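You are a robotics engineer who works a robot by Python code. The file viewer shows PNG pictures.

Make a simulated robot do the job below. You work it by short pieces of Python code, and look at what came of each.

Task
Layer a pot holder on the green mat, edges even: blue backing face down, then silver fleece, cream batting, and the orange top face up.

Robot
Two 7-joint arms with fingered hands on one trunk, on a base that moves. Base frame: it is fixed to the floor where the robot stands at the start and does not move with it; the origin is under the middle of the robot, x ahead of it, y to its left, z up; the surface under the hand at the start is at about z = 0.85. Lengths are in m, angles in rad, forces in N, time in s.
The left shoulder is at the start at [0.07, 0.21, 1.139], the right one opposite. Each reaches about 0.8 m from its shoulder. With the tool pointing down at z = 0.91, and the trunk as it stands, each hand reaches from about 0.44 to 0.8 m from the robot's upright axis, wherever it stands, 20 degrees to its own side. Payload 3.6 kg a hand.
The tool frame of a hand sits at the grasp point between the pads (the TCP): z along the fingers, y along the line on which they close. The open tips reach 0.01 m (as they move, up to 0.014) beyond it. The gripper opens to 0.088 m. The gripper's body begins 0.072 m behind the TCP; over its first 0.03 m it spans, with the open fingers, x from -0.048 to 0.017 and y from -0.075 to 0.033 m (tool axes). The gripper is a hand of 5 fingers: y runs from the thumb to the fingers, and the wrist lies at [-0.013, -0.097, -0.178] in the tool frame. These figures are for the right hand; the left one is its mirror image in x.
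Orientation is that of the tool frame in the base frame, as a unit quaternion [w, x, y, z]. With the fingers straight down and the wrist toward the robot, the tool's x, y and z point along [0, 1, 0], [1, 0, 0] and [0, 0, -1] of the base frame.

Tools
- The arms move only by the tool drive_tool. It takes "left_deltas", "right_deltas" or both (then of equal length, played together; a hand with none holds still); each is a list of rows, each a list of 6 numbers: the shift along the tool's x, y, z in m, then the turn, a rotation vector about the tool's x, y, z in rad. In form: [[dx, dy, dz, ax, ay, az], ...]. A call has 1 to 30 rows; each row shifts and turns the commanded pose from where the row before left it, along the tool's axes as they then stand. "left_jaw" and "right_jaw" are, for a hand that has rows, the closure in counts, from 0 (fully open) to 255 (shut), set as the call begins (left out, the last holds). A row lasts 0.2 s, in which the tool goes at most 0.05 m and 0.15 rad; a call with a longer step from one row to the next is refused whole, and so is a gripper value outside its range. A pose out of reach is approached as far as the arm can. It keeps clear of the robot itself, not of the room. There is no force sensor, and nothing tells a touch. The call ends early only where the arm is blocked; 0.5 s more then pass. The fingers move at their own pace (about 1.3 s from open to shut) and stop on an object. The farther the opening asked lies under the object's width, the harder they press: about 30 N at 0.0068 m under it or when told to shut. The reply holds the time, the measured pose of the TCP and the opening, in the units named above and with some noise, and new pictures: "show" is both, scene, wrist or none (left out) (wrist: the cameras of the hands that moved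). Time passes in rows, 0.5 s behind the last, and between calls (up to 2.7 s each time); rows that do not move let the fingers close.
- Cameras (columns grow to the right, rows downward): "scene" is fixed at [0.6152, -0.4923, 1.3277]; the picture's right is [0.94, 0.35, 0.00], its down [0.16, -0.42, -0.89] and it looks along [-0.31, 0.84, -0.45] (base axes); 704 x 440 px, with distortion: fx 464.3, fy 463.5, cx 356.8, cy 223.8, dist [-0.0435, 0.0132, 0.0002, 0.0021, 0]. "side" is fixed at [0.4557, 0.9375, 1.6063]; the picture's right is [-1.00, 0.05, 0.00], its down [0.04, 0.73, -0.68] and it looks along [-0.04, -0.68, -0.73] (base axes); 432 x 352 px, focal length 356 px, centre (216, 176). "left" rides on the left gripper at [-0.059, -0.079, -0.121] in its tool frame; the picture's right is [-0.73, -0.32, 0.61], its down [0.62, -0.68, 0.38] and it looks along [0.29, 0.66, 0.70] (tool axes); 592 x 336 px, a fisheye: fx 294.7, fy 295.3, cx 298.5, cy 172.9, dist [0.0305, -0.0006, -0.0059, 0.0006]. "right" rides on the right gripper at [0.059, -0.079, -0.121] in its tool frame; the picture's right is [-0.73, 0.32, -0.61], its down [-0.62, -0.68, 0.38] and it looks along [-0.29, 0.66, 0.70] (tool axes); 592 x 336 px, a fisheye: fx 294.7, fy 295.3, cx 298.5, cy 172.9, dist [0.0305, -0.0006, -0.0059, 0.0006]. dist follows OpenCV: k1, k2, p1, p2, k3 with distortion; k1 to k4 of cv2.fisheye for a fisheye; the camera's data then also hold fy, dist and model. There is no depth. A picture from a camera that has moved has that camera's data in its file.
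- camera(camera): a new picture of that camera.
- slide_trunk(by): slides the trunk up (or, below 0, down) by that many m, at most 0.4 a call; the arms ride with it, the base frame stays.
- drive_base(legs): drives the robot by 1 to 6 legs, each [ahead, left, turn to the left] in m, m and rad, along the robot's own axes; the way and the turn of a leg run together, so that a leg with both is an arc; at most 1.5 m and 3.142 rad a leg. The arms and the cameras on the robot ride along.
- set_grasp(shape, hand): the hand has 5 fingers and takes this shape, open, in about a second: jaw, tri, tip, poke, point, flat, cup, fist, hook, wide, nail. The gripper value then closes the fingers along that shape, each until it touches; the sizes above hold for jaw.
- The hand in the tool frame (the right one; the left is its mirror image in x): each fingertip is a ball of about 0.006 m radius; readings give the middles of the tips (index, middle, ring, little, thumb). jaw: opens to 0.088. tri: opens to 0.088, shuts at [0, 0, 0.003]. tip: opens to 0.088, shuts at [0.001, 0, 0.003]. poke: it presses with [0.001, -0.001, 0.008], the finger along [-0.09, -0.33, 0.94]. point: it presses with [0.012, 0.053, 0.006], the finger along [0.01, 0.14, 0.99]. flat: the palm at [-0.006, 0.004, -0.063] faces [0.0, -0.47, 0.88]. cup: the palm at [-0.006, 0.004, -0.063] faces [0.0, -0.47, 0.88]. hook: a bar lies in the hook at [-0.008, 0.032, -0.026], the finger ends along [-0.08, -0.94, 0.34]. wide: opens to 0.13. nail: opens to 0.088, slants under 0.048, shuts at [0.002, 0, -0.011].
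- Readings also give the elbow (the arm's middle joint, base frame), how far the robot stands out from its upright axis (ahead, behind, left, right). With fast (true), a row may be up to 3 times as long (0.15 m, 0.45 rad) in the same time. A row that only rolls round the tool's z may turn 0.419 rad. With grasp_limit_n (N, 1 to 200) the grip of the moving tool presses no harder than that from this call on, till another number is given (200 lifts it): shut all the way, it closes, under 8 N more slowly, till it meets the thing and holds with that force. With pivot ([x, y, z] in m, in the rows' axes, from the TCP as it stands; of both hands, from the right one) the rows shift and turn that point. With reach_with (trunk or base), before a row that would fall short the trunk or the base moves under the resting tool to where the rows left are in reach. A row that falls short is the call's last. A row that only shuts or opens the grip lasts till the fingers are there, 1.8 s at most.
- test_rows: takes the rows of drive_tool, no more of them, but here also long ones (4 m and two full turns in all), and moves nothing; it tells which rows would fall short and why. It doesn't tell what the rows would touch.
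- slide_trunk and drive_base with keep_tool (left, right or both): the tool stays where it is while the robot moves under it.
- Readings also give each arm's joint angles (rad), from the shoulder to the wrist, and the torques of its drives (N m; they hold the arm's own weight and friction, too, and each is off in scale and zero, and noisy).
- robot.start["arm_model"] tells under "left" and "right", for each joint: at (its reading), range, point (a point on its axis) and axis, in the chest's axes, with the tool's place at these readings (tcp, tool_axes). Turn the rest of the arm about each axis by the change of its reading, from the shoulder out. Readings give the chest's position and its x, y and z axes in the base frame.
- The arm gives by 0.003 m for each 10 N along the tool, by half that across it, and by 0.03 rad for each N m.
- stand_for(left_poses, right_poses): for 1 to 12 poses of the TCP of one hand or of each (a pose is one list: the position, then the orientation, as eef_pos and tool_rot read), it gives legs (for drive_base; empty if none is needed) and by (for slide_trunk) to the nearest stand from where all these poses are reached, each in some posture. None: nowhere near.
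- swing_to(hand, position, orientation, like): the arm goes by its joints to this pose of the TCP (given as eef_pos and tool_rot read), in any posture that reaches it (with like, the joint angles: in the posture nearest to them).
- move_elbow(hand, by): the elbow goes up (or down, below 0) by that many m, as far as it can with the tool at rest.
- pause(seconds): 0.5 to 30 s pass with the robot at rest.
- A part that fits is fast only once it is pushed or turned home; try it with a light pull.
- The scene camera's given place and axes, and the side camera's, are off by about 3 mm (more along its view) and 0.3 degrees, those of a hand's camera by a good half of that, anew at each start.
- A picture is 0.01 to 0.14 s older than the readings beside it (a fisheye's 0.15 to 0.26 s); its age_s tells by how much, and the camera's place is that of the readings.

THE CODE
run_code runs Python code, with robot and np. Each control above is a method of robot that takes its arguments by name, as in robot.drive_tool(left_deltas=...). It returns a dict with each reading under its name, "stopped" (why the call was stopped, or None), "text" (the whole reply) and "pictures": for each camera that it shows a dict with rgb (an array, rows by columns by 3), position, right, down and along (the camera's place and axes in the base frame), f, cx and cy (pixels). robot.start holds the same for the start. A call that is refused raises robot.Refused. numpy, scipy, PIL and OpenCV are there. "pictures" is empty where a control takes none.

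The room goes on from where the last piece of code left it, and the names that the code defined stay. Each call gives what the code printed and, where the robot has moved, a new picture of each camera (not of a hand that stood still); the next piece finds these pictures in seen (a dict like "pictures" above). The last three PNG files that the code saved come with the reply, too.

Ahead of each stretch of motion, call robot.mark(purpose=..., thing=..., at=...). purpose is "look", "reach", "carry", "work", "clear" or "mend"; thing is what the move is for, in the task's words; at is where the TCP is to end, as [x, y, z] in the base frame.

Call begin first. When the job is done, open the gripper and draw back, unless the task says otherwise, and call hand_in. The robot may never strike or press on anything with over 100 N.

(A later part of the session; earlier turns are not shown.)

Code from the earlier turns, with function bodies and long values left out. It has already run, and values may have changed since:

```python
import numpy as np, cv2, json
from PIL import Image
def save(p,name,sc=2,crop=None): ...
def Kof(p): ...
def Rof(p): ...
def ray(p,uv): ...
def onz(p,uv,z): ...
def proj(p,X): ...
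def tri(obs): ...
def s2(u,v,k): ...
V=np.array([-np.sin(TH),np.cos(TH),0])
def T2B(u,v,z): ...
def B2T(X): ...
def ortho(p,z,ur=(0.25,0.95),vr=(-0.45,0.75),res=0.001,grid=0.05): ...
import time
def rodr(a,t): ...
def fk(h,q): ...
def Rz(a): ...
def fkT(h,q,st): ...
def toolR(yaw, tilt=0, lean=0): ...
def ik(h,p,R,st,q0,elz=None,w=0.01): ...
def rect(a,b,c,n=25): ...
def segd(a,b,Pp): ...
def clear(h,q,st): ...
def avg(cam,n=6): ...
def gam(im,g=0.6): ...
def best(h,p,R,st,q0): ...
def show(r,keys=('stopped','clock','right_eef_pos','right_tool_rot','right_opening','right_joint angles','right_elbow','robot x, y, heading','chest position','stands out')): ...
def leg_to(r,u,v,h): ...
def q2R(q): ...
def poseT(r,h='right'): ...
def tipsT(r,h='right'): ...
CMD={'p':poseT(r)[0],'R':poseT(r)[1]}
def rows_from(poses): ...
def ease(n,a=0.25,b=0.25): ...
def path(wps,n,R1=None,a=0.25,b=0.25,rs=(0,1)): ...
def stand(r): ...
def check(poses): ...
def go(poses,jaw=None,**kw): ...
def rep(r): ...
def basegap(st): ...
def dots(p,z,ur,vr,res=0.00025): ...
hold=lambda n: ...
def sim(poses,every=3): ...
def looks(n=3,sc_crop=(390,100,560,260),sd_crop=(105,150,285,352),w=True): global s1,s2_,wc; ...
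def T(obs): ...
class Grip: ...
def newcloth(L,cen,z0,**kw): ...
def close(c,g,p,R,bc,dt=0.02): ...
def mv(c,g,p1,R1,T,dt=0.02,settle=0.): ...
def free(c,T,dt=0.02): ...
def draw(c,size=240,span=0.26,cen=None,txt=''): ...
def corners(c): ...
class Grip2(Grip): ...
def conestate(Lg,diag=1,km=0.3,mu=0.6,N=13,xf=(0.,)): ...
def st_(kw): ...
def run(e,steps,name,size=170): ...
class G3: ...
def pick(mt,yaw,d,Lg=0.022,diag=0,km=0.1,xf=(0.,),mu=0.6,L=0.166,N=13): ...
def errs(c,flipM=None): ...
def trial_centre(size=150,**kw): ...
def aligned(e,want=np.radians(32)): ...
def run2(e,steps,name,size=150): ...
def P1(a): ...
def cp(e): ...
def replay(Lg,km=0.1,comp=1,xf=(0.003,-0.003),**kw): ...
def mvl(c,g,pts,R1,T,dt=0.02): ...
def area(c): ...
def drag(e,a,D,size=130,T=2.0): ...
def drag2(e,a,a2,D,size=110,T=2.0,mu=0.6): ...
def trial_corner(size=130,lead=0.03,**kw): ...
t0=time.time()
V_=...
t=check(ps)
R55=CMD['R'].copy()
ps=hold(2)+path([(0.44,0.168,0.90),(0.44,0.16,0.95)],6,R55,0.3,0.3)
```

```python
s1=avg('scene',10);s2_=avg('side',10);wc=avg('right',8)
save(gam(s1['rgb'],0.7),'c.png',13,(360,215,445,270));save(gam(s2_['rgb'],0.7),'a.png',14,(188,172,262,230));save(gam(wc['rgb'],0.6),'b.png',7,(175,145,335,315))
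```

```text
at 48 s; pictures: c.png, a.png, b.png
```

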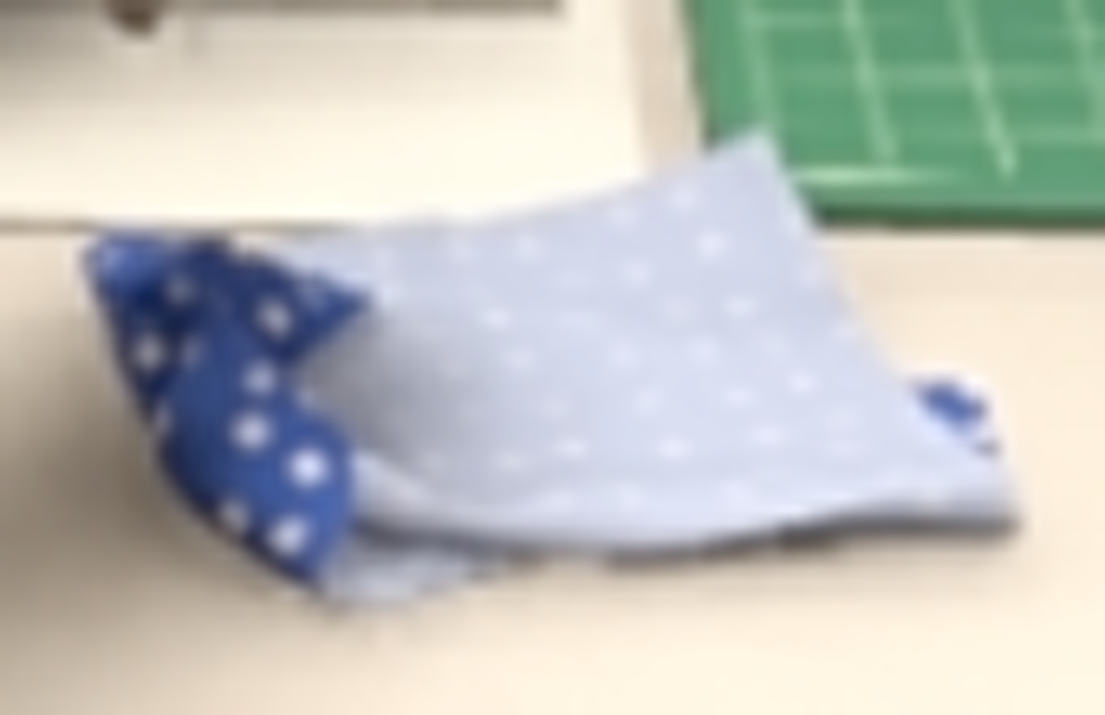

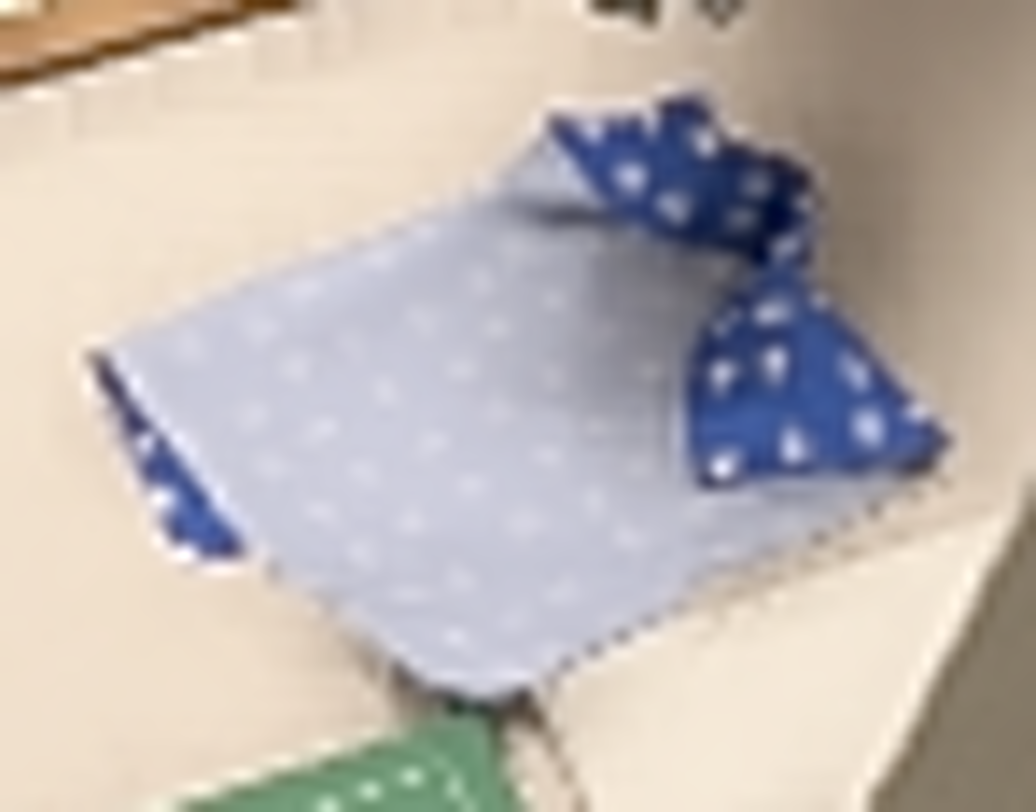

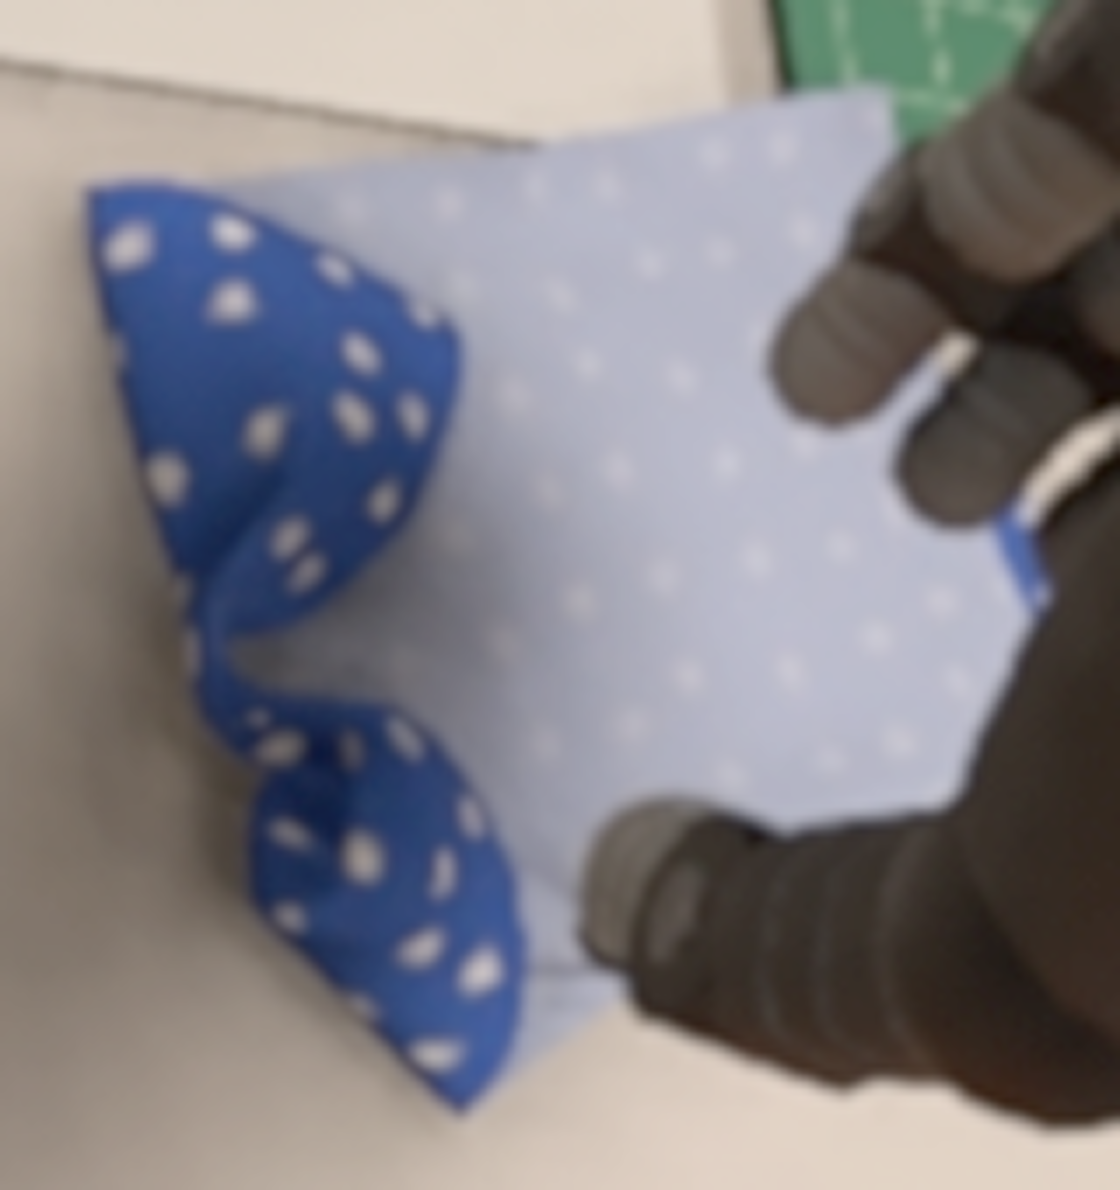

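```python
print('free',T([(s1,(418.1,224.5)),(wc,(301.4,157.1))]),T([(s2_,(222.5,221.5)),(wc,(301.4,157.1))]))
print('near wing tip',T([(s1,(388.1,237.2)),(wc,(240.2,192.4)),(s2_,(237.5,206.3))]))
print('near wing fold',T([(s1,(366,234)),(wc,(186.8,171.2)),(s2_,(255.5,202.8))]))
print('far wing tip',T([(s1,(384.9,260.5)),(wc,(240.5,303.1)),(s2_,(226.8,179.9))]))
print('far bottom',T([(s1,(433,243.7)),(s2_,(200,210.5))]))
print('fold end',T([(s1,(438,254.5)),(s2_,(194,196.7))]))
o1=ortho(s2_,0.854,(0.36,0.64),(0.06,0.32),0.0005,0.02);o2=ortho(wc,0.854,(0.36,0.64),(0.06,0.32),0.0005,0.02)
Image.fromarray(gam(np.hstack([o1,o2]),0.8)).save('a.png')
```

```text
free (array([0.53 , 0.254, 0.869]), [0.0001, 0.0001]) (array([0.525, 0.256, 0.869]), [0.0052, 0.0052])
near wing tip (array([0.463, 0.217, 0.854]), [0.0013, 0.0029, 0.0029])
near wing fold (array([0.414, 0.228, 0.856]), [0.0017, 0.0009, 0.0019])
far wing tip (array([0.453, 0.121, 0.855]), [0.0018, 0.0009, 0.0022])
far bottom (array([0.558, 0.195, 0.853]), [0.0007, 0.0007])
fold end (array([0.56 , 0.147, 0.856]), [0.0016, 0.0016])
at 48 s; pictures: a.png
```

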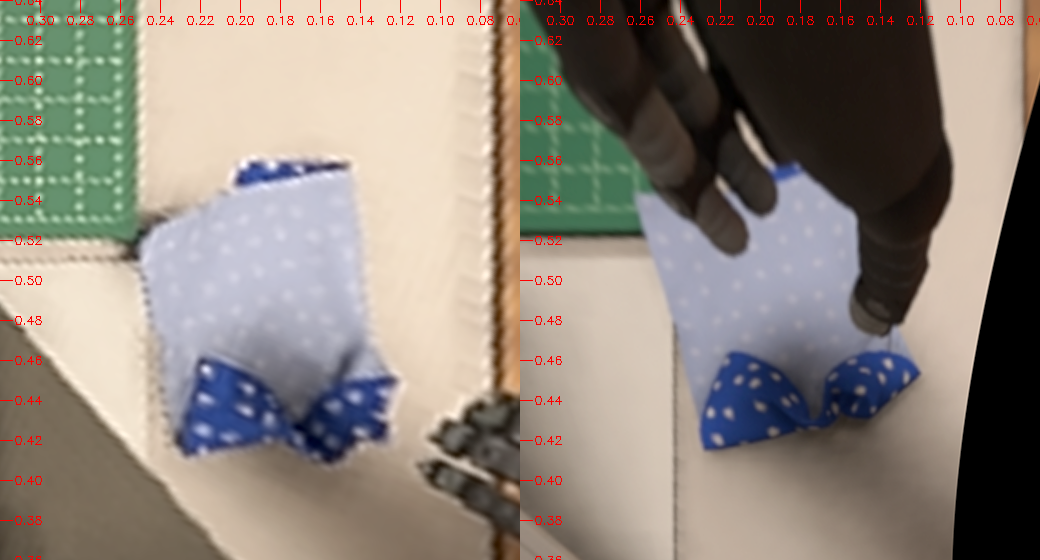

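```python
e=np.array([np.cos(np.radians(58)),np.sin(np.radians(58)),0]);tip=np.array([0.53,0.254,0.8645]);G=tip-0.016*e+np.array([0.002,0,0])
R60=toolR(np.radians(60),0.04)
robot.mark(purpose='mend',thing='blue backing',at=T2B(*G).round(3).tolist())
ps=path([(0.49,0.21,0.93),G+[0,0,0.03],G],9,R60,0.25,0.4);sim(ps,2);t=check(ps)
if 'every row is in reach' in t['text']:
    r=go(ps,jaw=140);print(tipsT(r).round(4));looks(4,(360,180,470,275),(175,160,275,250));save(gam(wc['rgb'],0.6),'b.png',5,(175,130,375,320))
```

```text
[0.46 0.18 0.95] e0.000 m0.15 g0.22 s0.06
[0.49 0.21 0.93] e0.000 m0.34 g0.18 s0.04
[0.52 0.24 0.9 ] e0.000 m0.54 g0.15 s0.02
[0.52 0.24 0.87] e0.000 m0.62 g0.14 s0.03
[0.52 0.24 0.86] e0.000 m0.63 g0.14 s0.03
max step 0.0269 0.016
every row is in reach
right fingertips at the last pose, as now bent (base frame): [[0.416, 0.418, 0.863], [0.431, 0.416, 0.863], [0.444, 0.414, 0.865], [0.457, 0.412, 0.876], [0.412, 0.373, 0.862]]
t 50.0 stopped None pT [0.5223 0.2411 0.865 ] err [-0.0013  0.0007  0.0005] rot err [-0.001 -0.004 -0.003] open 0.0391
   q [ 0.255  0.988 -0.735  1.913  0.665 -0.752  0.346] tq [8.19, 5.97, 5.83, 2.15, -0.03, 0.27, 0.11] elbow [ 0.376 -0.124  1.105] chest z 1.2772 {'gift': 0.139, 'st2': 0.032}
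    ["right joints allow a turn about the tool's z of: [0.873, -3.316]"]
[[0.5306 0.265  0.8625]
 [0.5436 0.2592 0.8636]
 [0.5556 0.252  0.8651]
 [0.5671 0.2463 0.8763]
 [0.5098 0.2192 0.8616]]
at 50 s; pictures: scene, right, side, c.png, a.png, b.png
```

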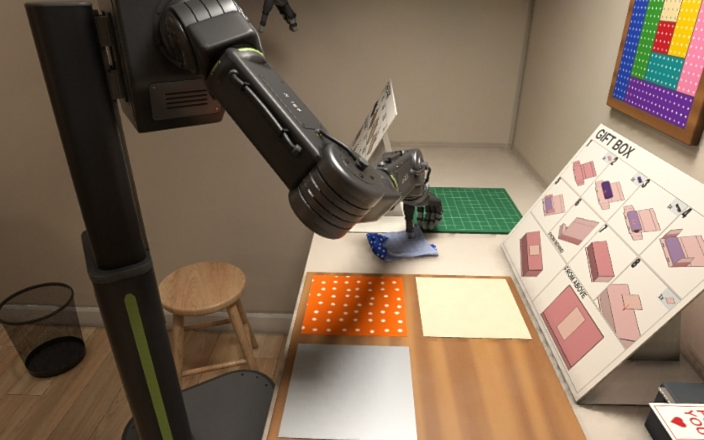

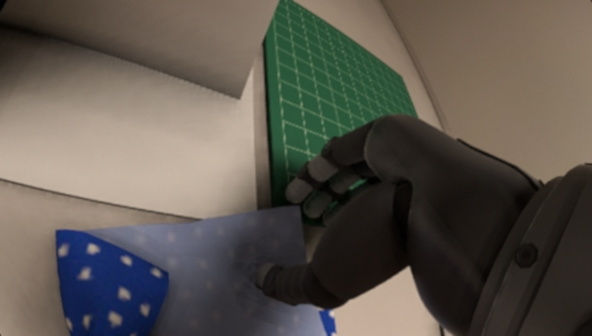

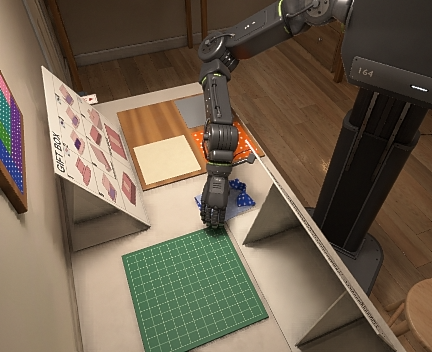

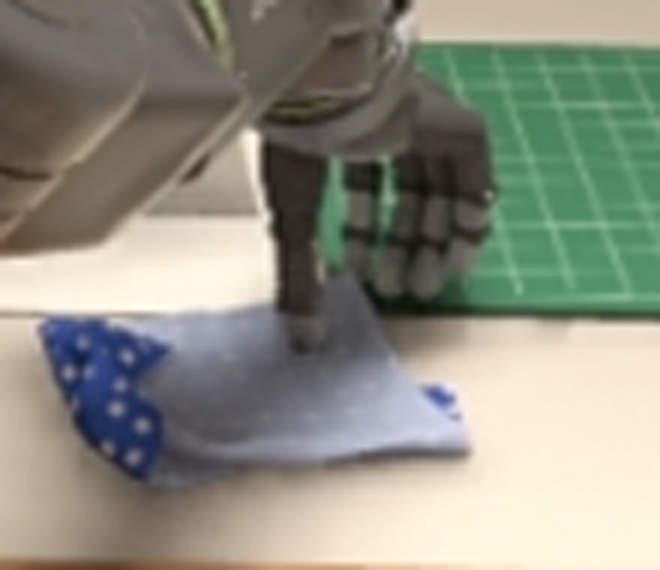

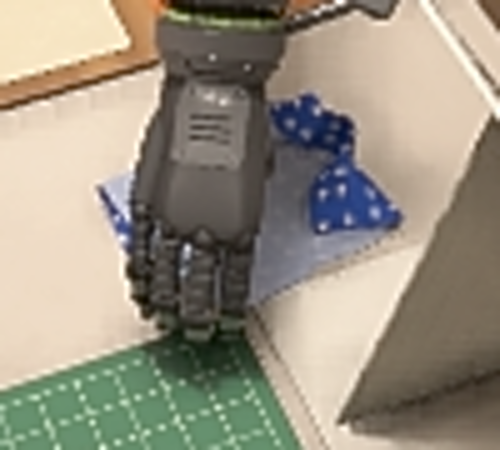

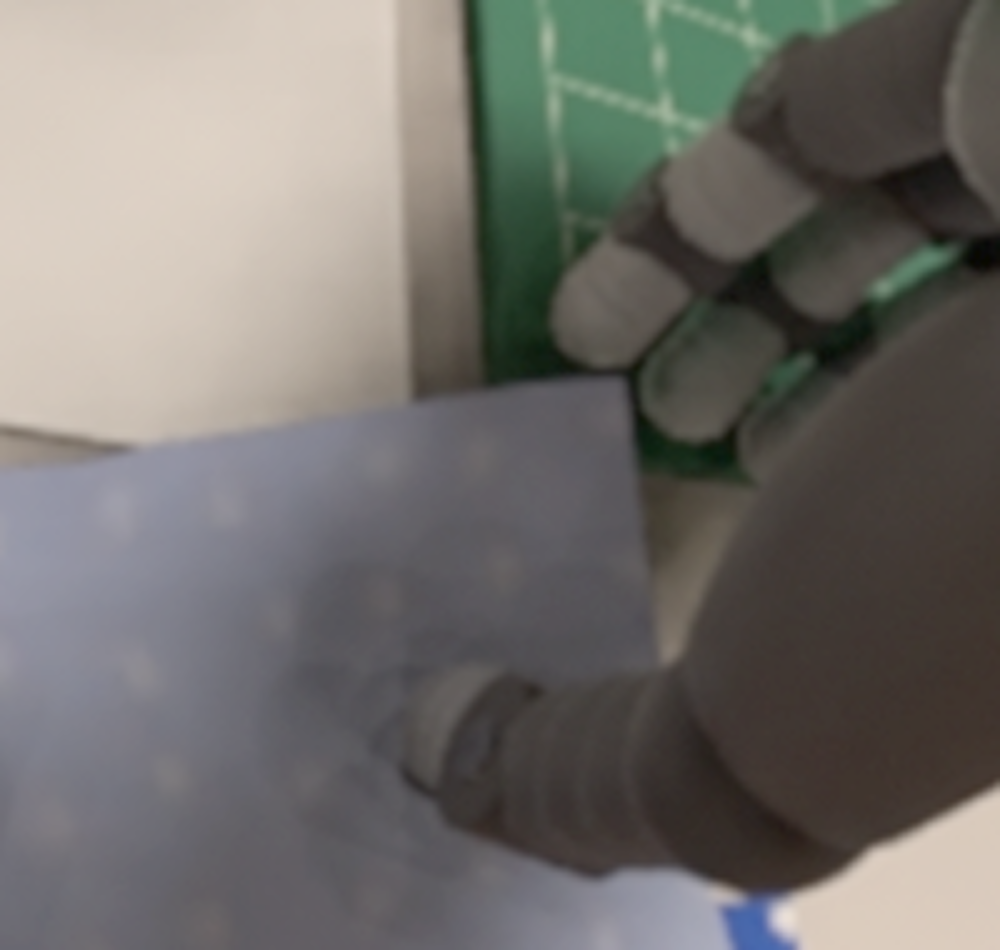

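```python
r=go(hold(1),jaw=255);print(r['right_fingertips'])
r=go(hold(1)+path([(0.51,0.215,0.915)],5,R60,0.4,0.2));print(r['right_fingertips'])
looks(3,(350,160,470,280),(175,150,285,250));save(gam(wc['rgb'],0.6),'b.png',5,(175,130,375,320))
```

```text
t 52.3 stopped None pT [0.5219 0.2408 0.8649] err [-0.0017  0.0004  0.0004] rot err [-0.001 -0.004 -0.003] open 0.0
   q [ 0.255  0.988 -0.735  1.913  0.667 -0.754  0.347] tq [9.42, 5.97, 5.75, 2.09, -0.08, 0.29, 0.07] elbow [ 0.376 -0.124  1.105] chest z 1.2772 {'gift': 0.139, 'st2': 0.032}
    ["right joints allow a turn about the tool's z of: [0.873, -3.316]"]
[[0.0061, 0.003, 0.0039], [-0.0102, 0.0, 0.0046], [-0.0225, -0.0011, -0.0005], [-0.0359, 0.0001, -0.011], [0.0, -0.007, 0.0046]]
t 54.4 stopped None pT [0.5097 0.2145 0.9165] err [-0.0003 -0.0005  0.0015] rot err [-0.001 -0.006 -0.003] open 0.0
   q [ 0.204  1.159 -0.661  2.105  0.723 -0.787  0.433] tq [8.43, 7.79, 6.16, 1.93, -0.06, 0.26, 0.08] elbow [ 0.381 -0.156  1.143] chest z 1.2772 {'gift': 0.166, 'st2': 0.055}
    ["right joints allow a turn about the tool's z of: [0.698, -3.491]"]
[[0.0061, 0.003, 0.0039], [-0.0094, -0.0026, 0.0028], [-0.0225, -0.0011, -0.0005], [-0.0363, -0.0001, -0.0105], [-0.0001, -0.0034, 0.003]]
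at 61 s; pictures: scene, right, side, c.png, a.png, b.png
```

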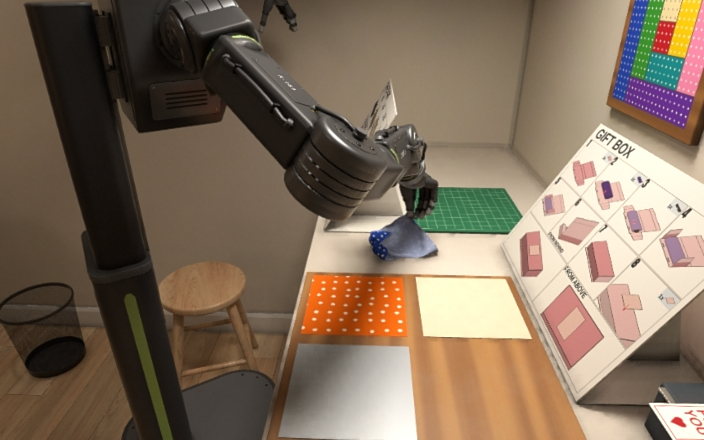

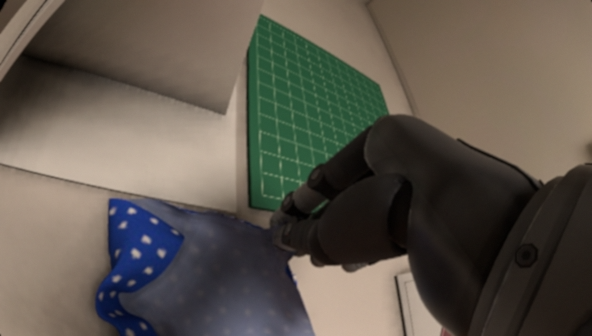

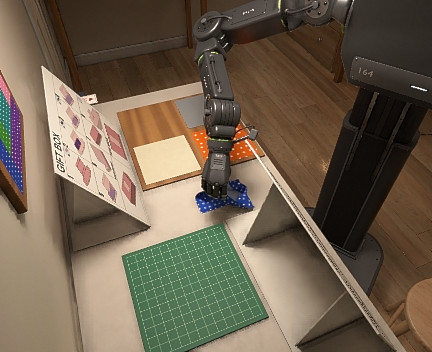

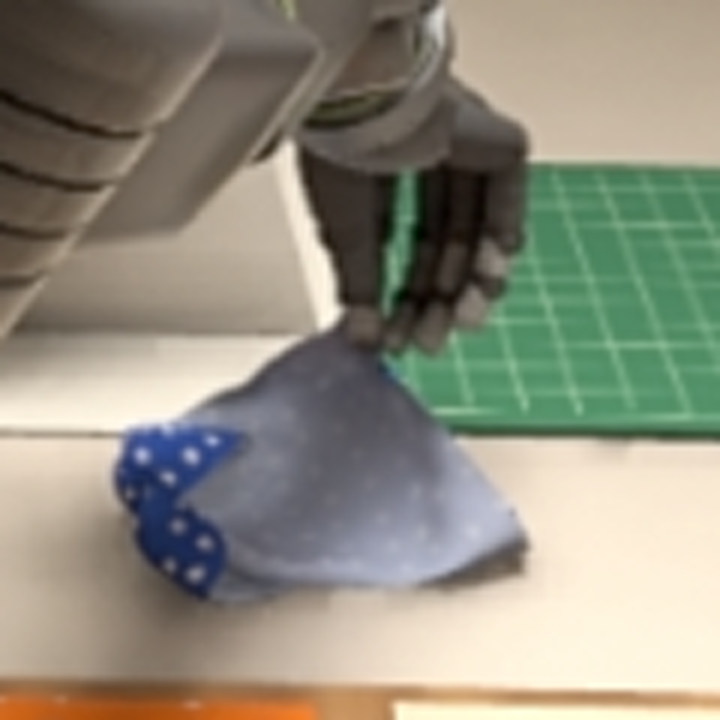

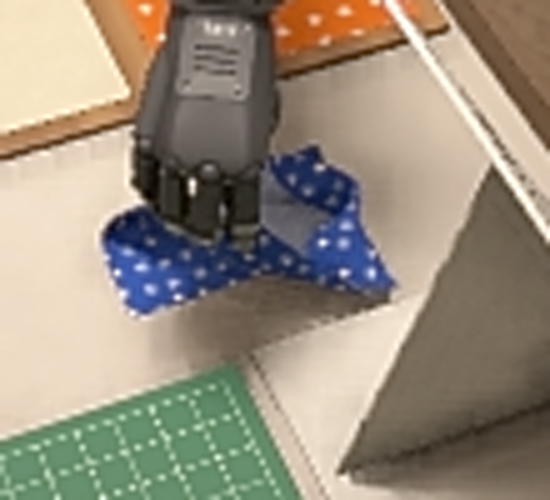

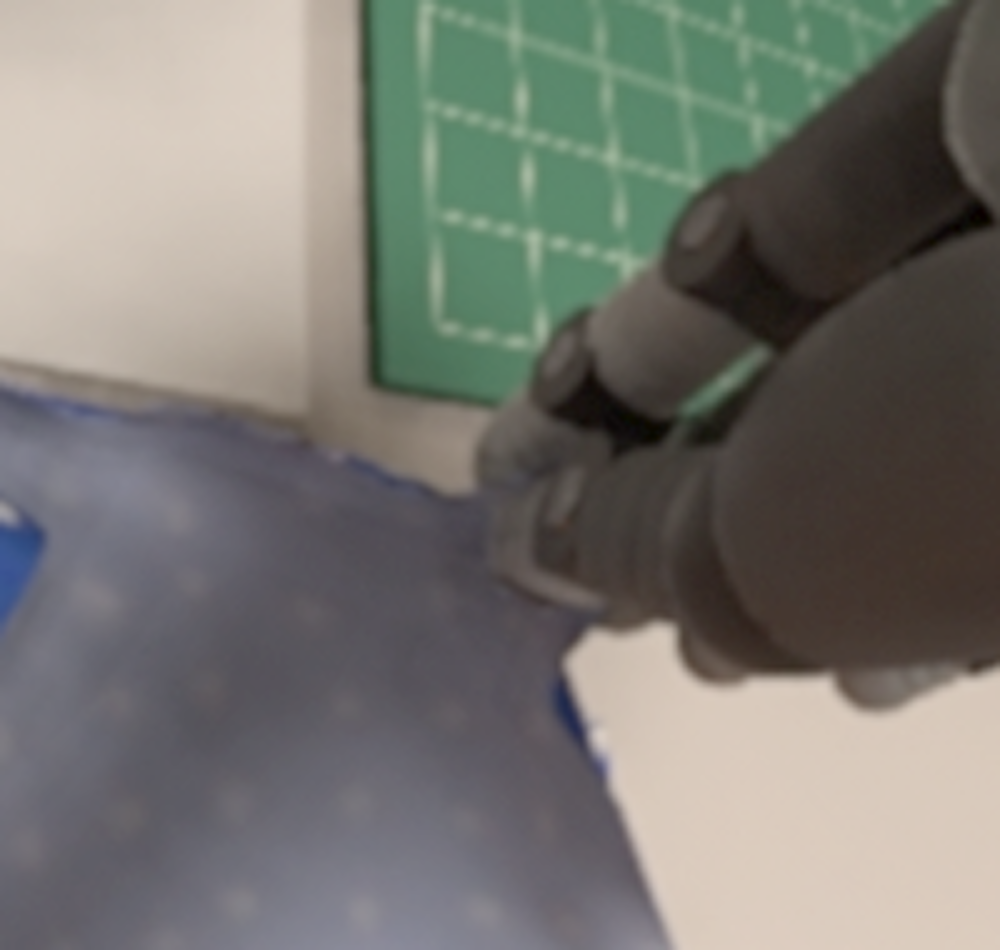

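```python
R60=toolR(np.radians(60))
robot.mark(purpose='mend',thing='blue backing',at=T2B(0.505,0.09,1.115).round(3).tolist())
ps=path([(0.503,0.175,0.99),(0.503,0.13,1.07),(0.505,0.09,1.115)],11,R60,0.25,0.35);sim(ps,2);t=check(ps)
if 'every row is in reach' in t['text']:
    r=go(ps);s1=avg('scene',1);s2_=avg('side',1);wc=avg('right',1)
    save(gam(s1['rgb'],0.8),'c.png',5,(320,90,500,290));save(gam(s2_['rgb'],0.8),'a.png',7,(160,80,290,230));save(gam(wc['rgb'],0.6),'b.png',3,(60,60,420,336))
```

```text
[0.51 0.2  0.93] e0.000 m0.38 g0.17 s0.06
[0.5  0.18 0.99] e0.000 m0.25 g0.20 s0.07
[0.5  0.15 1.04] e0.000 m0.18 g0.23 s0.08
[0.5  0.11 1.09] e0.000 m0.16 g0.25 s0.11
[0.5  0.09 1.11] e0.000 m0.18 g0.26 s0.14
[0.5  0.09 1.12] e0.000 m0.18 g0.26 s0.14
max step 0.0308 0.005
every row is in reach
right fingertips at the last pose, as now bent (base frame): [[0.442, 0.252, 1.111], [0.457, 0.243, 1.112], [0.47, 0.241, 1.115], [0.483, 0.24, 1.125], [0.447, 0.244, 1.112]]
t 65.6 stopped None pT [0.5021 0.0892 1.1149] err [-0.0029 -0.0008 -0.0001] rot err [ 0.     0.002 -0.001] open 0.0
   q [ 0.497  2.108 -0.733  2.347  1.873 -0.487 -0.091] tq [4.07, 8.42, 5.73, -1.23, 0.11, 0.29, 0.05] elbow [ 0.297 -0.213  1.409] chest z 1.2756 {'gift': 0.267, 'st2': 0.143}
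    ["right joints allow a turn about the tool's z of: [0.0, -1.047]"]
at 68 s; pictures: scene, right, side, c.png, a.png, b.png
```

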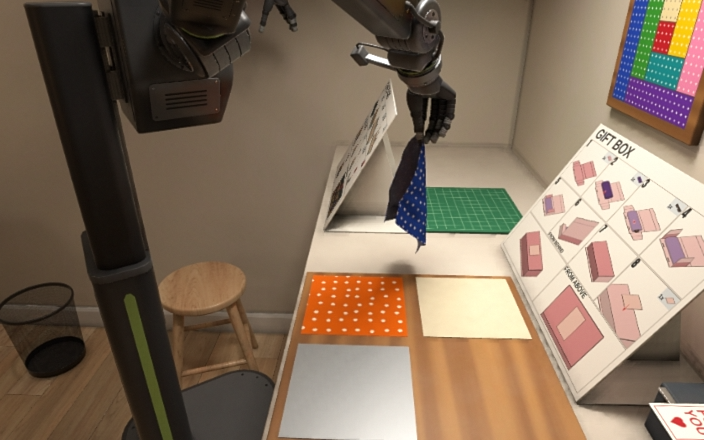

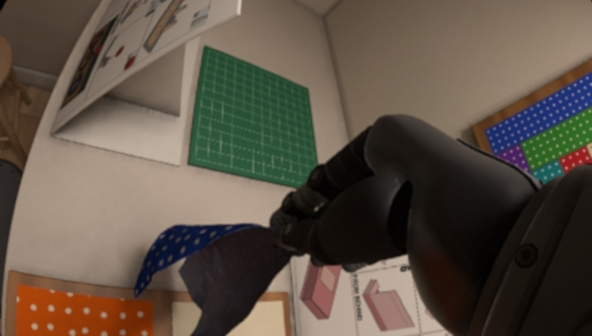

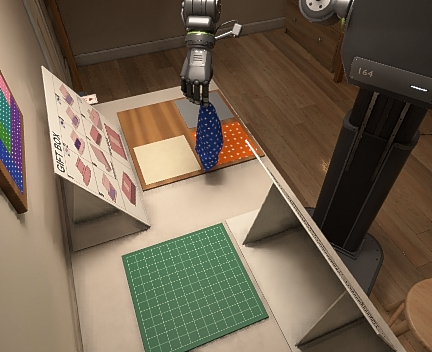

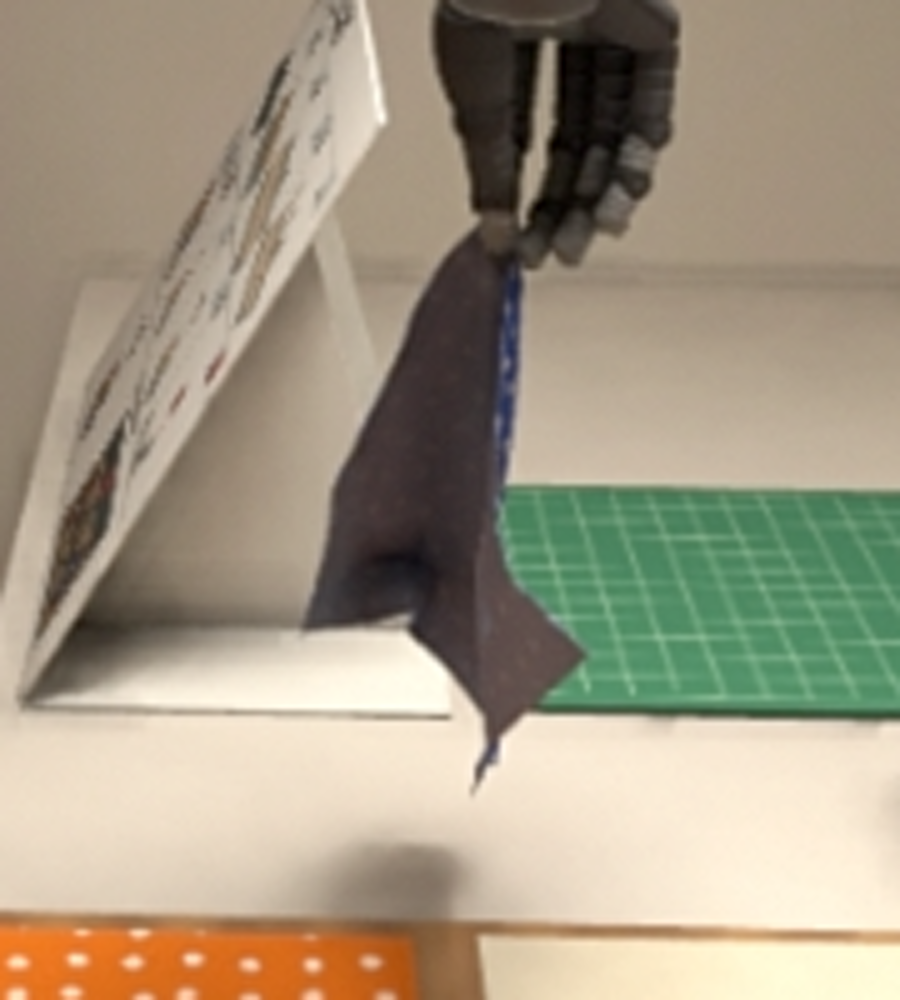

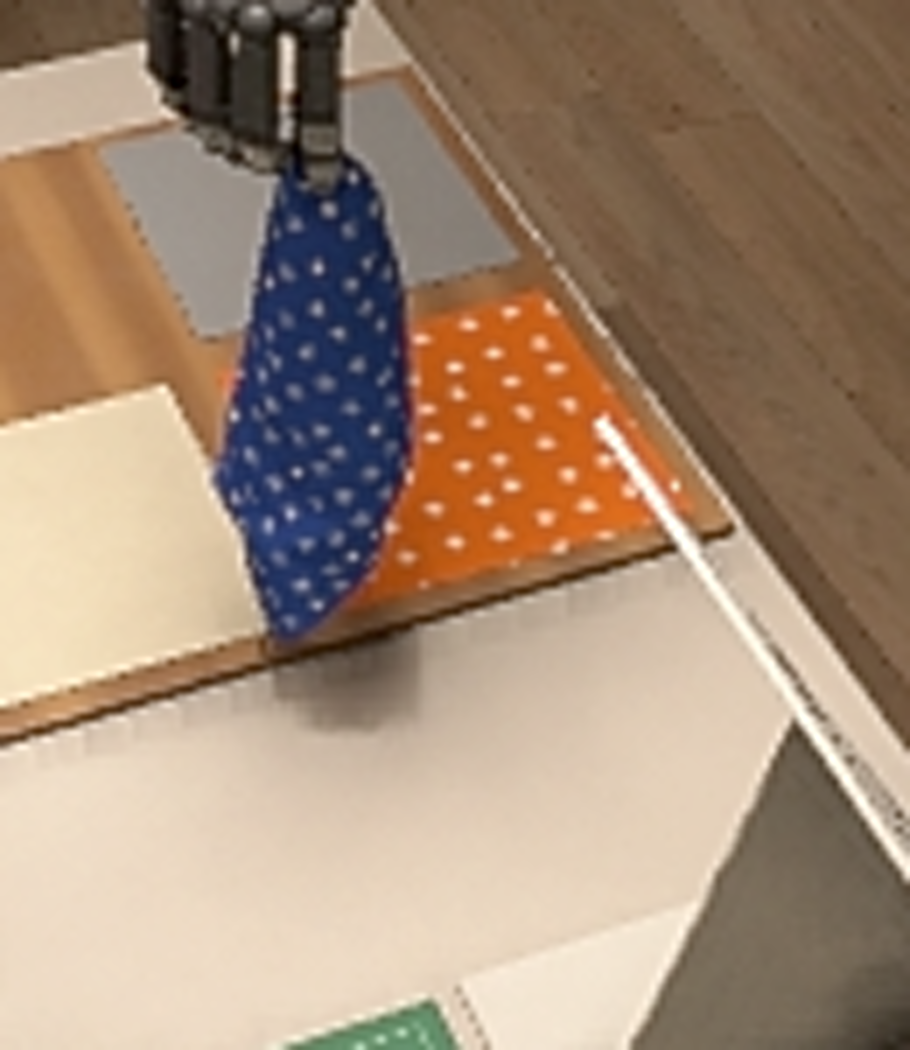

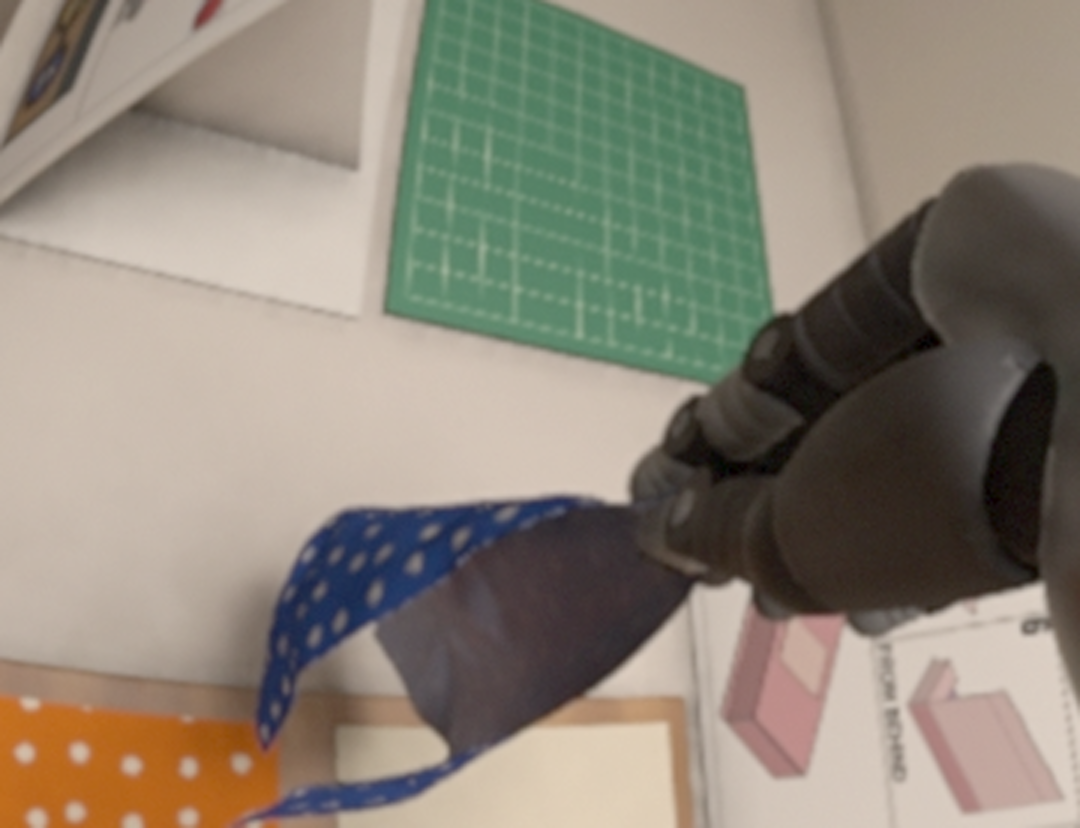

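```python
A_=[];B_=[]
for i in range(5):
    a=robot.camera(camera='scene');b=robot.camera(camera='right');print(a['text'][:80].replace('\n',' '),a.get('taken'))
    A_.append(cv2.resize(gam(a['pictures']['scene']['rgb'],0.6)[125:265,372:447],None,fx=4,fy=4,interpolation=cv2.INTER_CUBIC))
    B_.append(cv2.resize(gam(b['pictures']['right']['rgb'],0.5)[196:336,120:320],None,fx=1.5,fy=1.5,interpolation=cv2.INTER_CUBIC))
Image.fromarray(np.vstack([np.hstack(A_),np.hstack(B_)])).save('a.png')
```

```text
taken 
taken 
taken 
taken 
taken
at 73 s; pictures: a.png
```

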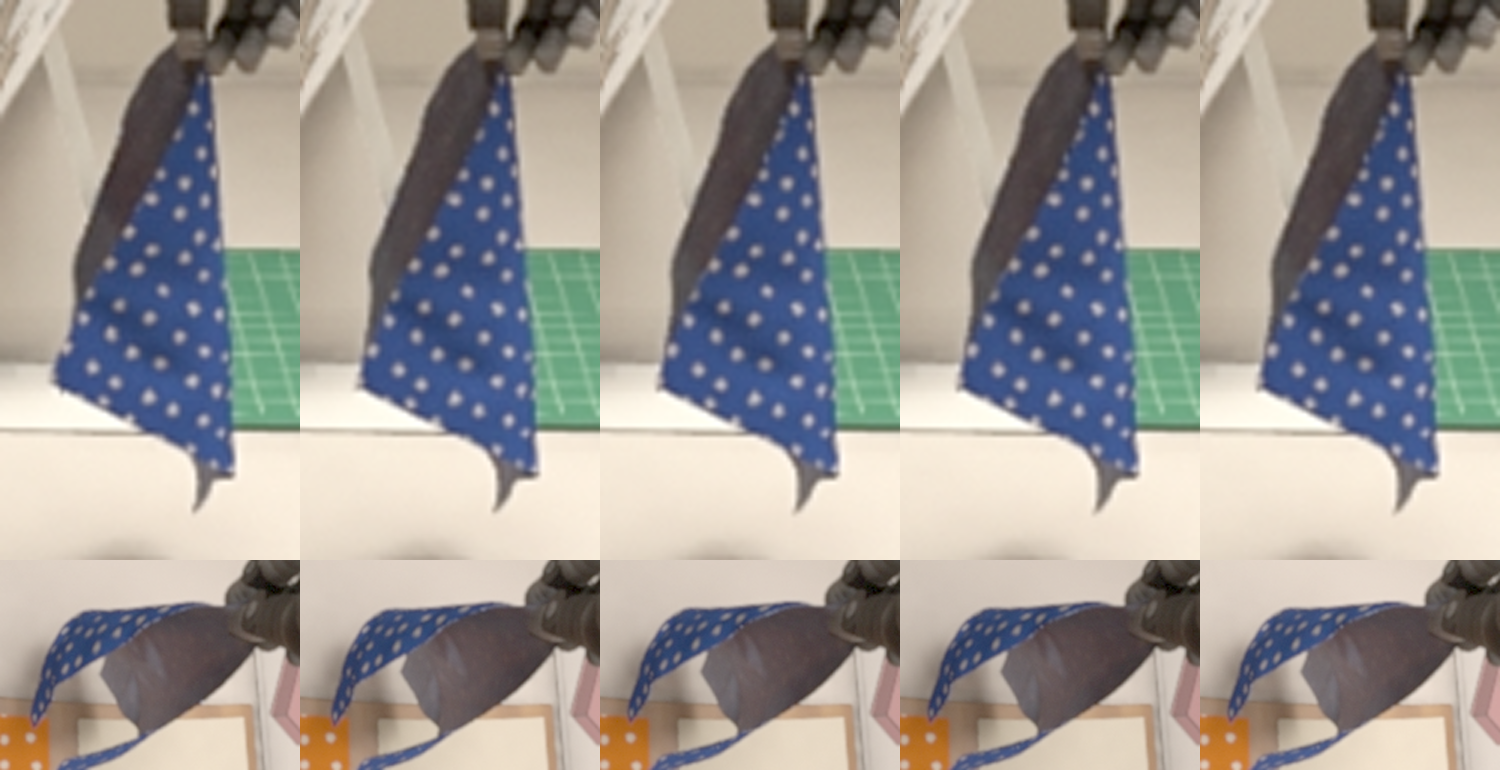

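```python
s1=avg('scene',3);s2_=avg('side',3);wc=avg('right',3)
save(gam(s1['rgb'],0.6),'c.png',7,(372,125,447,265));save(gam(s2_['rgb'],0.6),'a.png',12,(180,95,240,180));save(gam(wc['rgb'],0.5),'b.png',6,(120,196,320,336))
print('tip',T([(s1,(420.5,252.7)),(wc,(187.5,270.5))]))
print('left corner',T([(s1,(386,221)),(wc,(143,303))]))
for v in(0.0,0.02,0.04,0.06):
    d=ray(s1,(386.5,221.5))[0];o=np.array(s1['position']);X=o+(v-o@V)/(d@V)*d;print(B2T(X).round(3),np.linalg.norm(B2T(X)-poseT(r)[0]).round(3),proj(wc,X).round(0))
```

```text
tip (array([0.519, 0.092, 0.89 ]), [0.001, 0.001])
left corner (array([0.452, 0.05 , 0.976]), [0.0004, 0.0004])
[ 0.451 -0.     1.   ] 0.154 [[147. 369.]]
[0.452 0.02  0.99 ] 0.151 [[145. 342.]]
[0.452 0.04  0.981] 0.152 [[143. 316.]]
[0.453 0.06  0.971] 0.155 [[143. 292.]]
at 73 s; pictures: c.png, a.png, b.png
```

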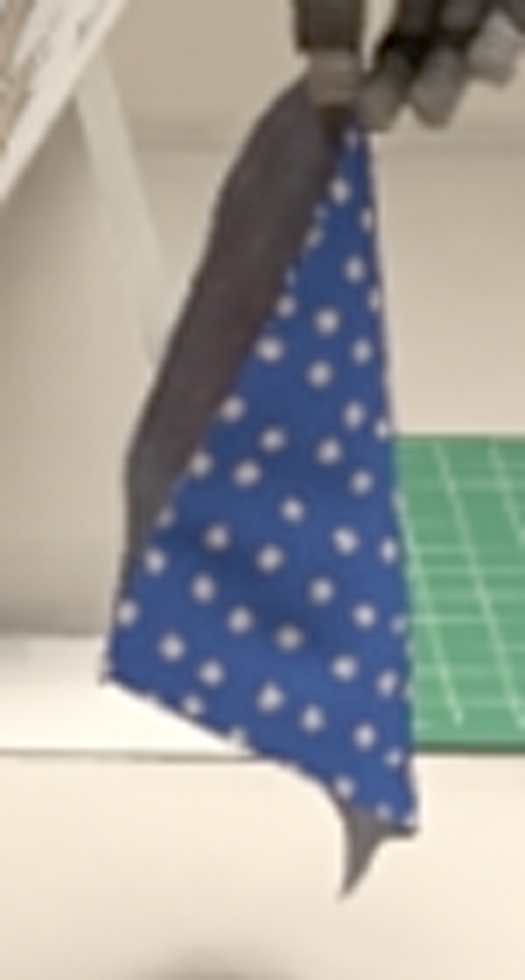

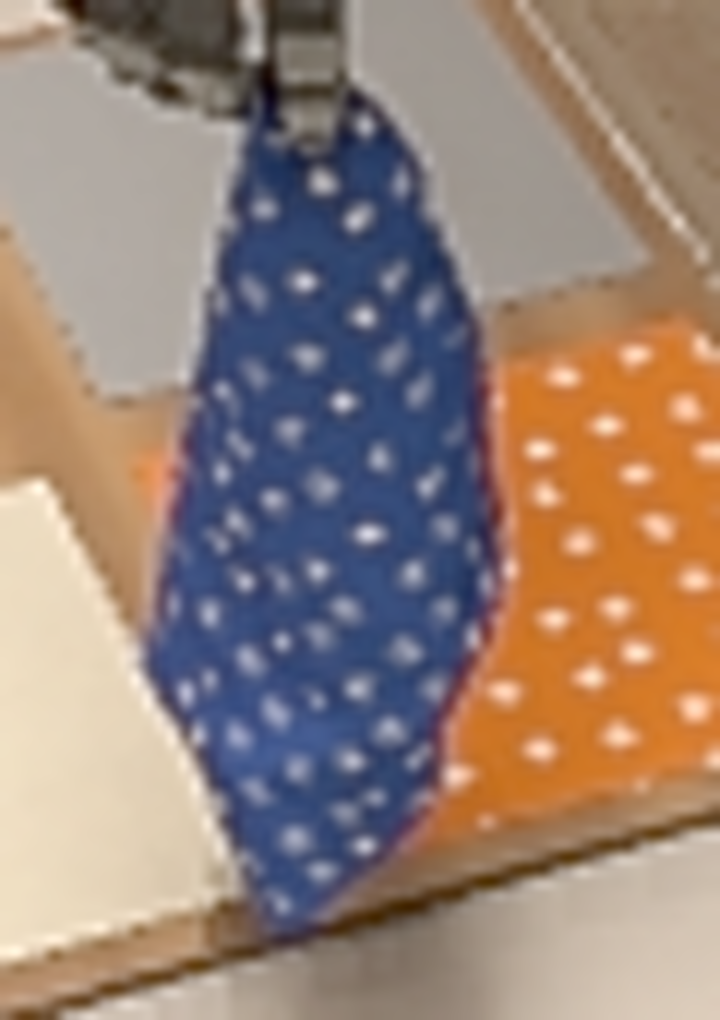

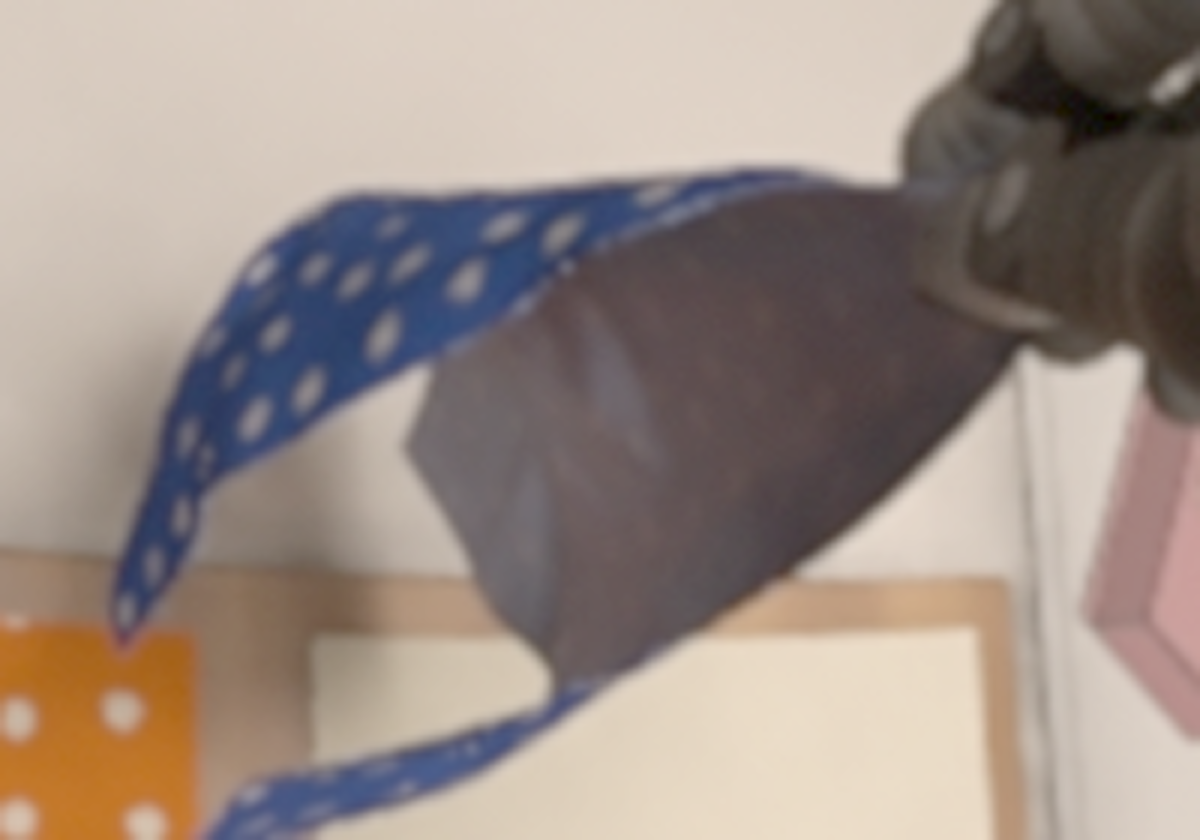

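```python
R73=toolR(np.radians(73));dr=np.array([np.cos(np.radians(58)),np.sin(np.radians(58)),0])
P0=np.array([0.492,0.09,1.08]);PE=np.array([0.492,0.09,0.868])+0.268*dr
robot.mark(purpose='mend',thing='blue backing',at=T2B(*PE).round(3).tolist())
P1_=P0+0.035*dr+[0,0,-0.018];PM=P1_+(PE-P1_)*0.45
ps=path([P0+[0,0,0.006],P1_,PM],11,R73,0.2,0.2,rs=(0,0.3));sim(ps,2);t=check(ps)
if 'every row is in reach' in t['text']:
    r=go(ps);s1=avg('scene',1);s2_=avg('side',1);wc=avg('right',1)
    save(gam(s1['rgb'],0.8),'c.png',6,(350,130,510,290));save(gam(s2_['rgb'],0.8),'a.png',7,(150,120,280,250));save(gam(wc['rgb'],0.6),'b.png',3,(60,60,420,336))
```

```text
[0.49 0.09 1.1 ] e0.000 m0.17 g0.26 s0.13
[0.51 0.12 1.07] e0.000 m0.27 g0.23 s0.11
[0.53 0.15 1.04] e0.000 m0.37 g0.20 s0.09
[0.55 0.18 1.01] e0.000 m0.49 g0.17 s0.08
[0.56 0.21 0.98] e0.000 m0.52 g0.14 s0.07
[0.57 0.21 0.97] e0.000 m0.52 g0.14 s0.07
max step 0.0241 0.085
every row is in reach
right fingertips at the last pose, as now bent (base frame): [[0.461, 0.383, 0.971], [0.477, 0.377, 0.972], [0.49, 0.378, 0.975], [0.503, 0.38, 0.985], [0.467, 0.376, 0.972]]
t 75.9 stopped None pT [0.564  0.2092 0.9746] err [-0.0021  0.0006 -0.0001] rot err [0.006 0.004 0.002] open 0.0
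   q [ 0.456  1.19  -0.639  1.929  1.285 -0.916 -0.14 ] tq [10.19, 7.16, 6.71, 0.96, 0.03, 0.37, 0.12] elbow [ 0.408 -0.146  1.168] chest z 1.2762 {'gift': 0.145, 'st2': 0.077}
    ["right joints allow a turn about the tool's z of: [1.047, -1.92]"]
at 76 s; pictures: scene, right, side, c.png, a.png, b.png
```

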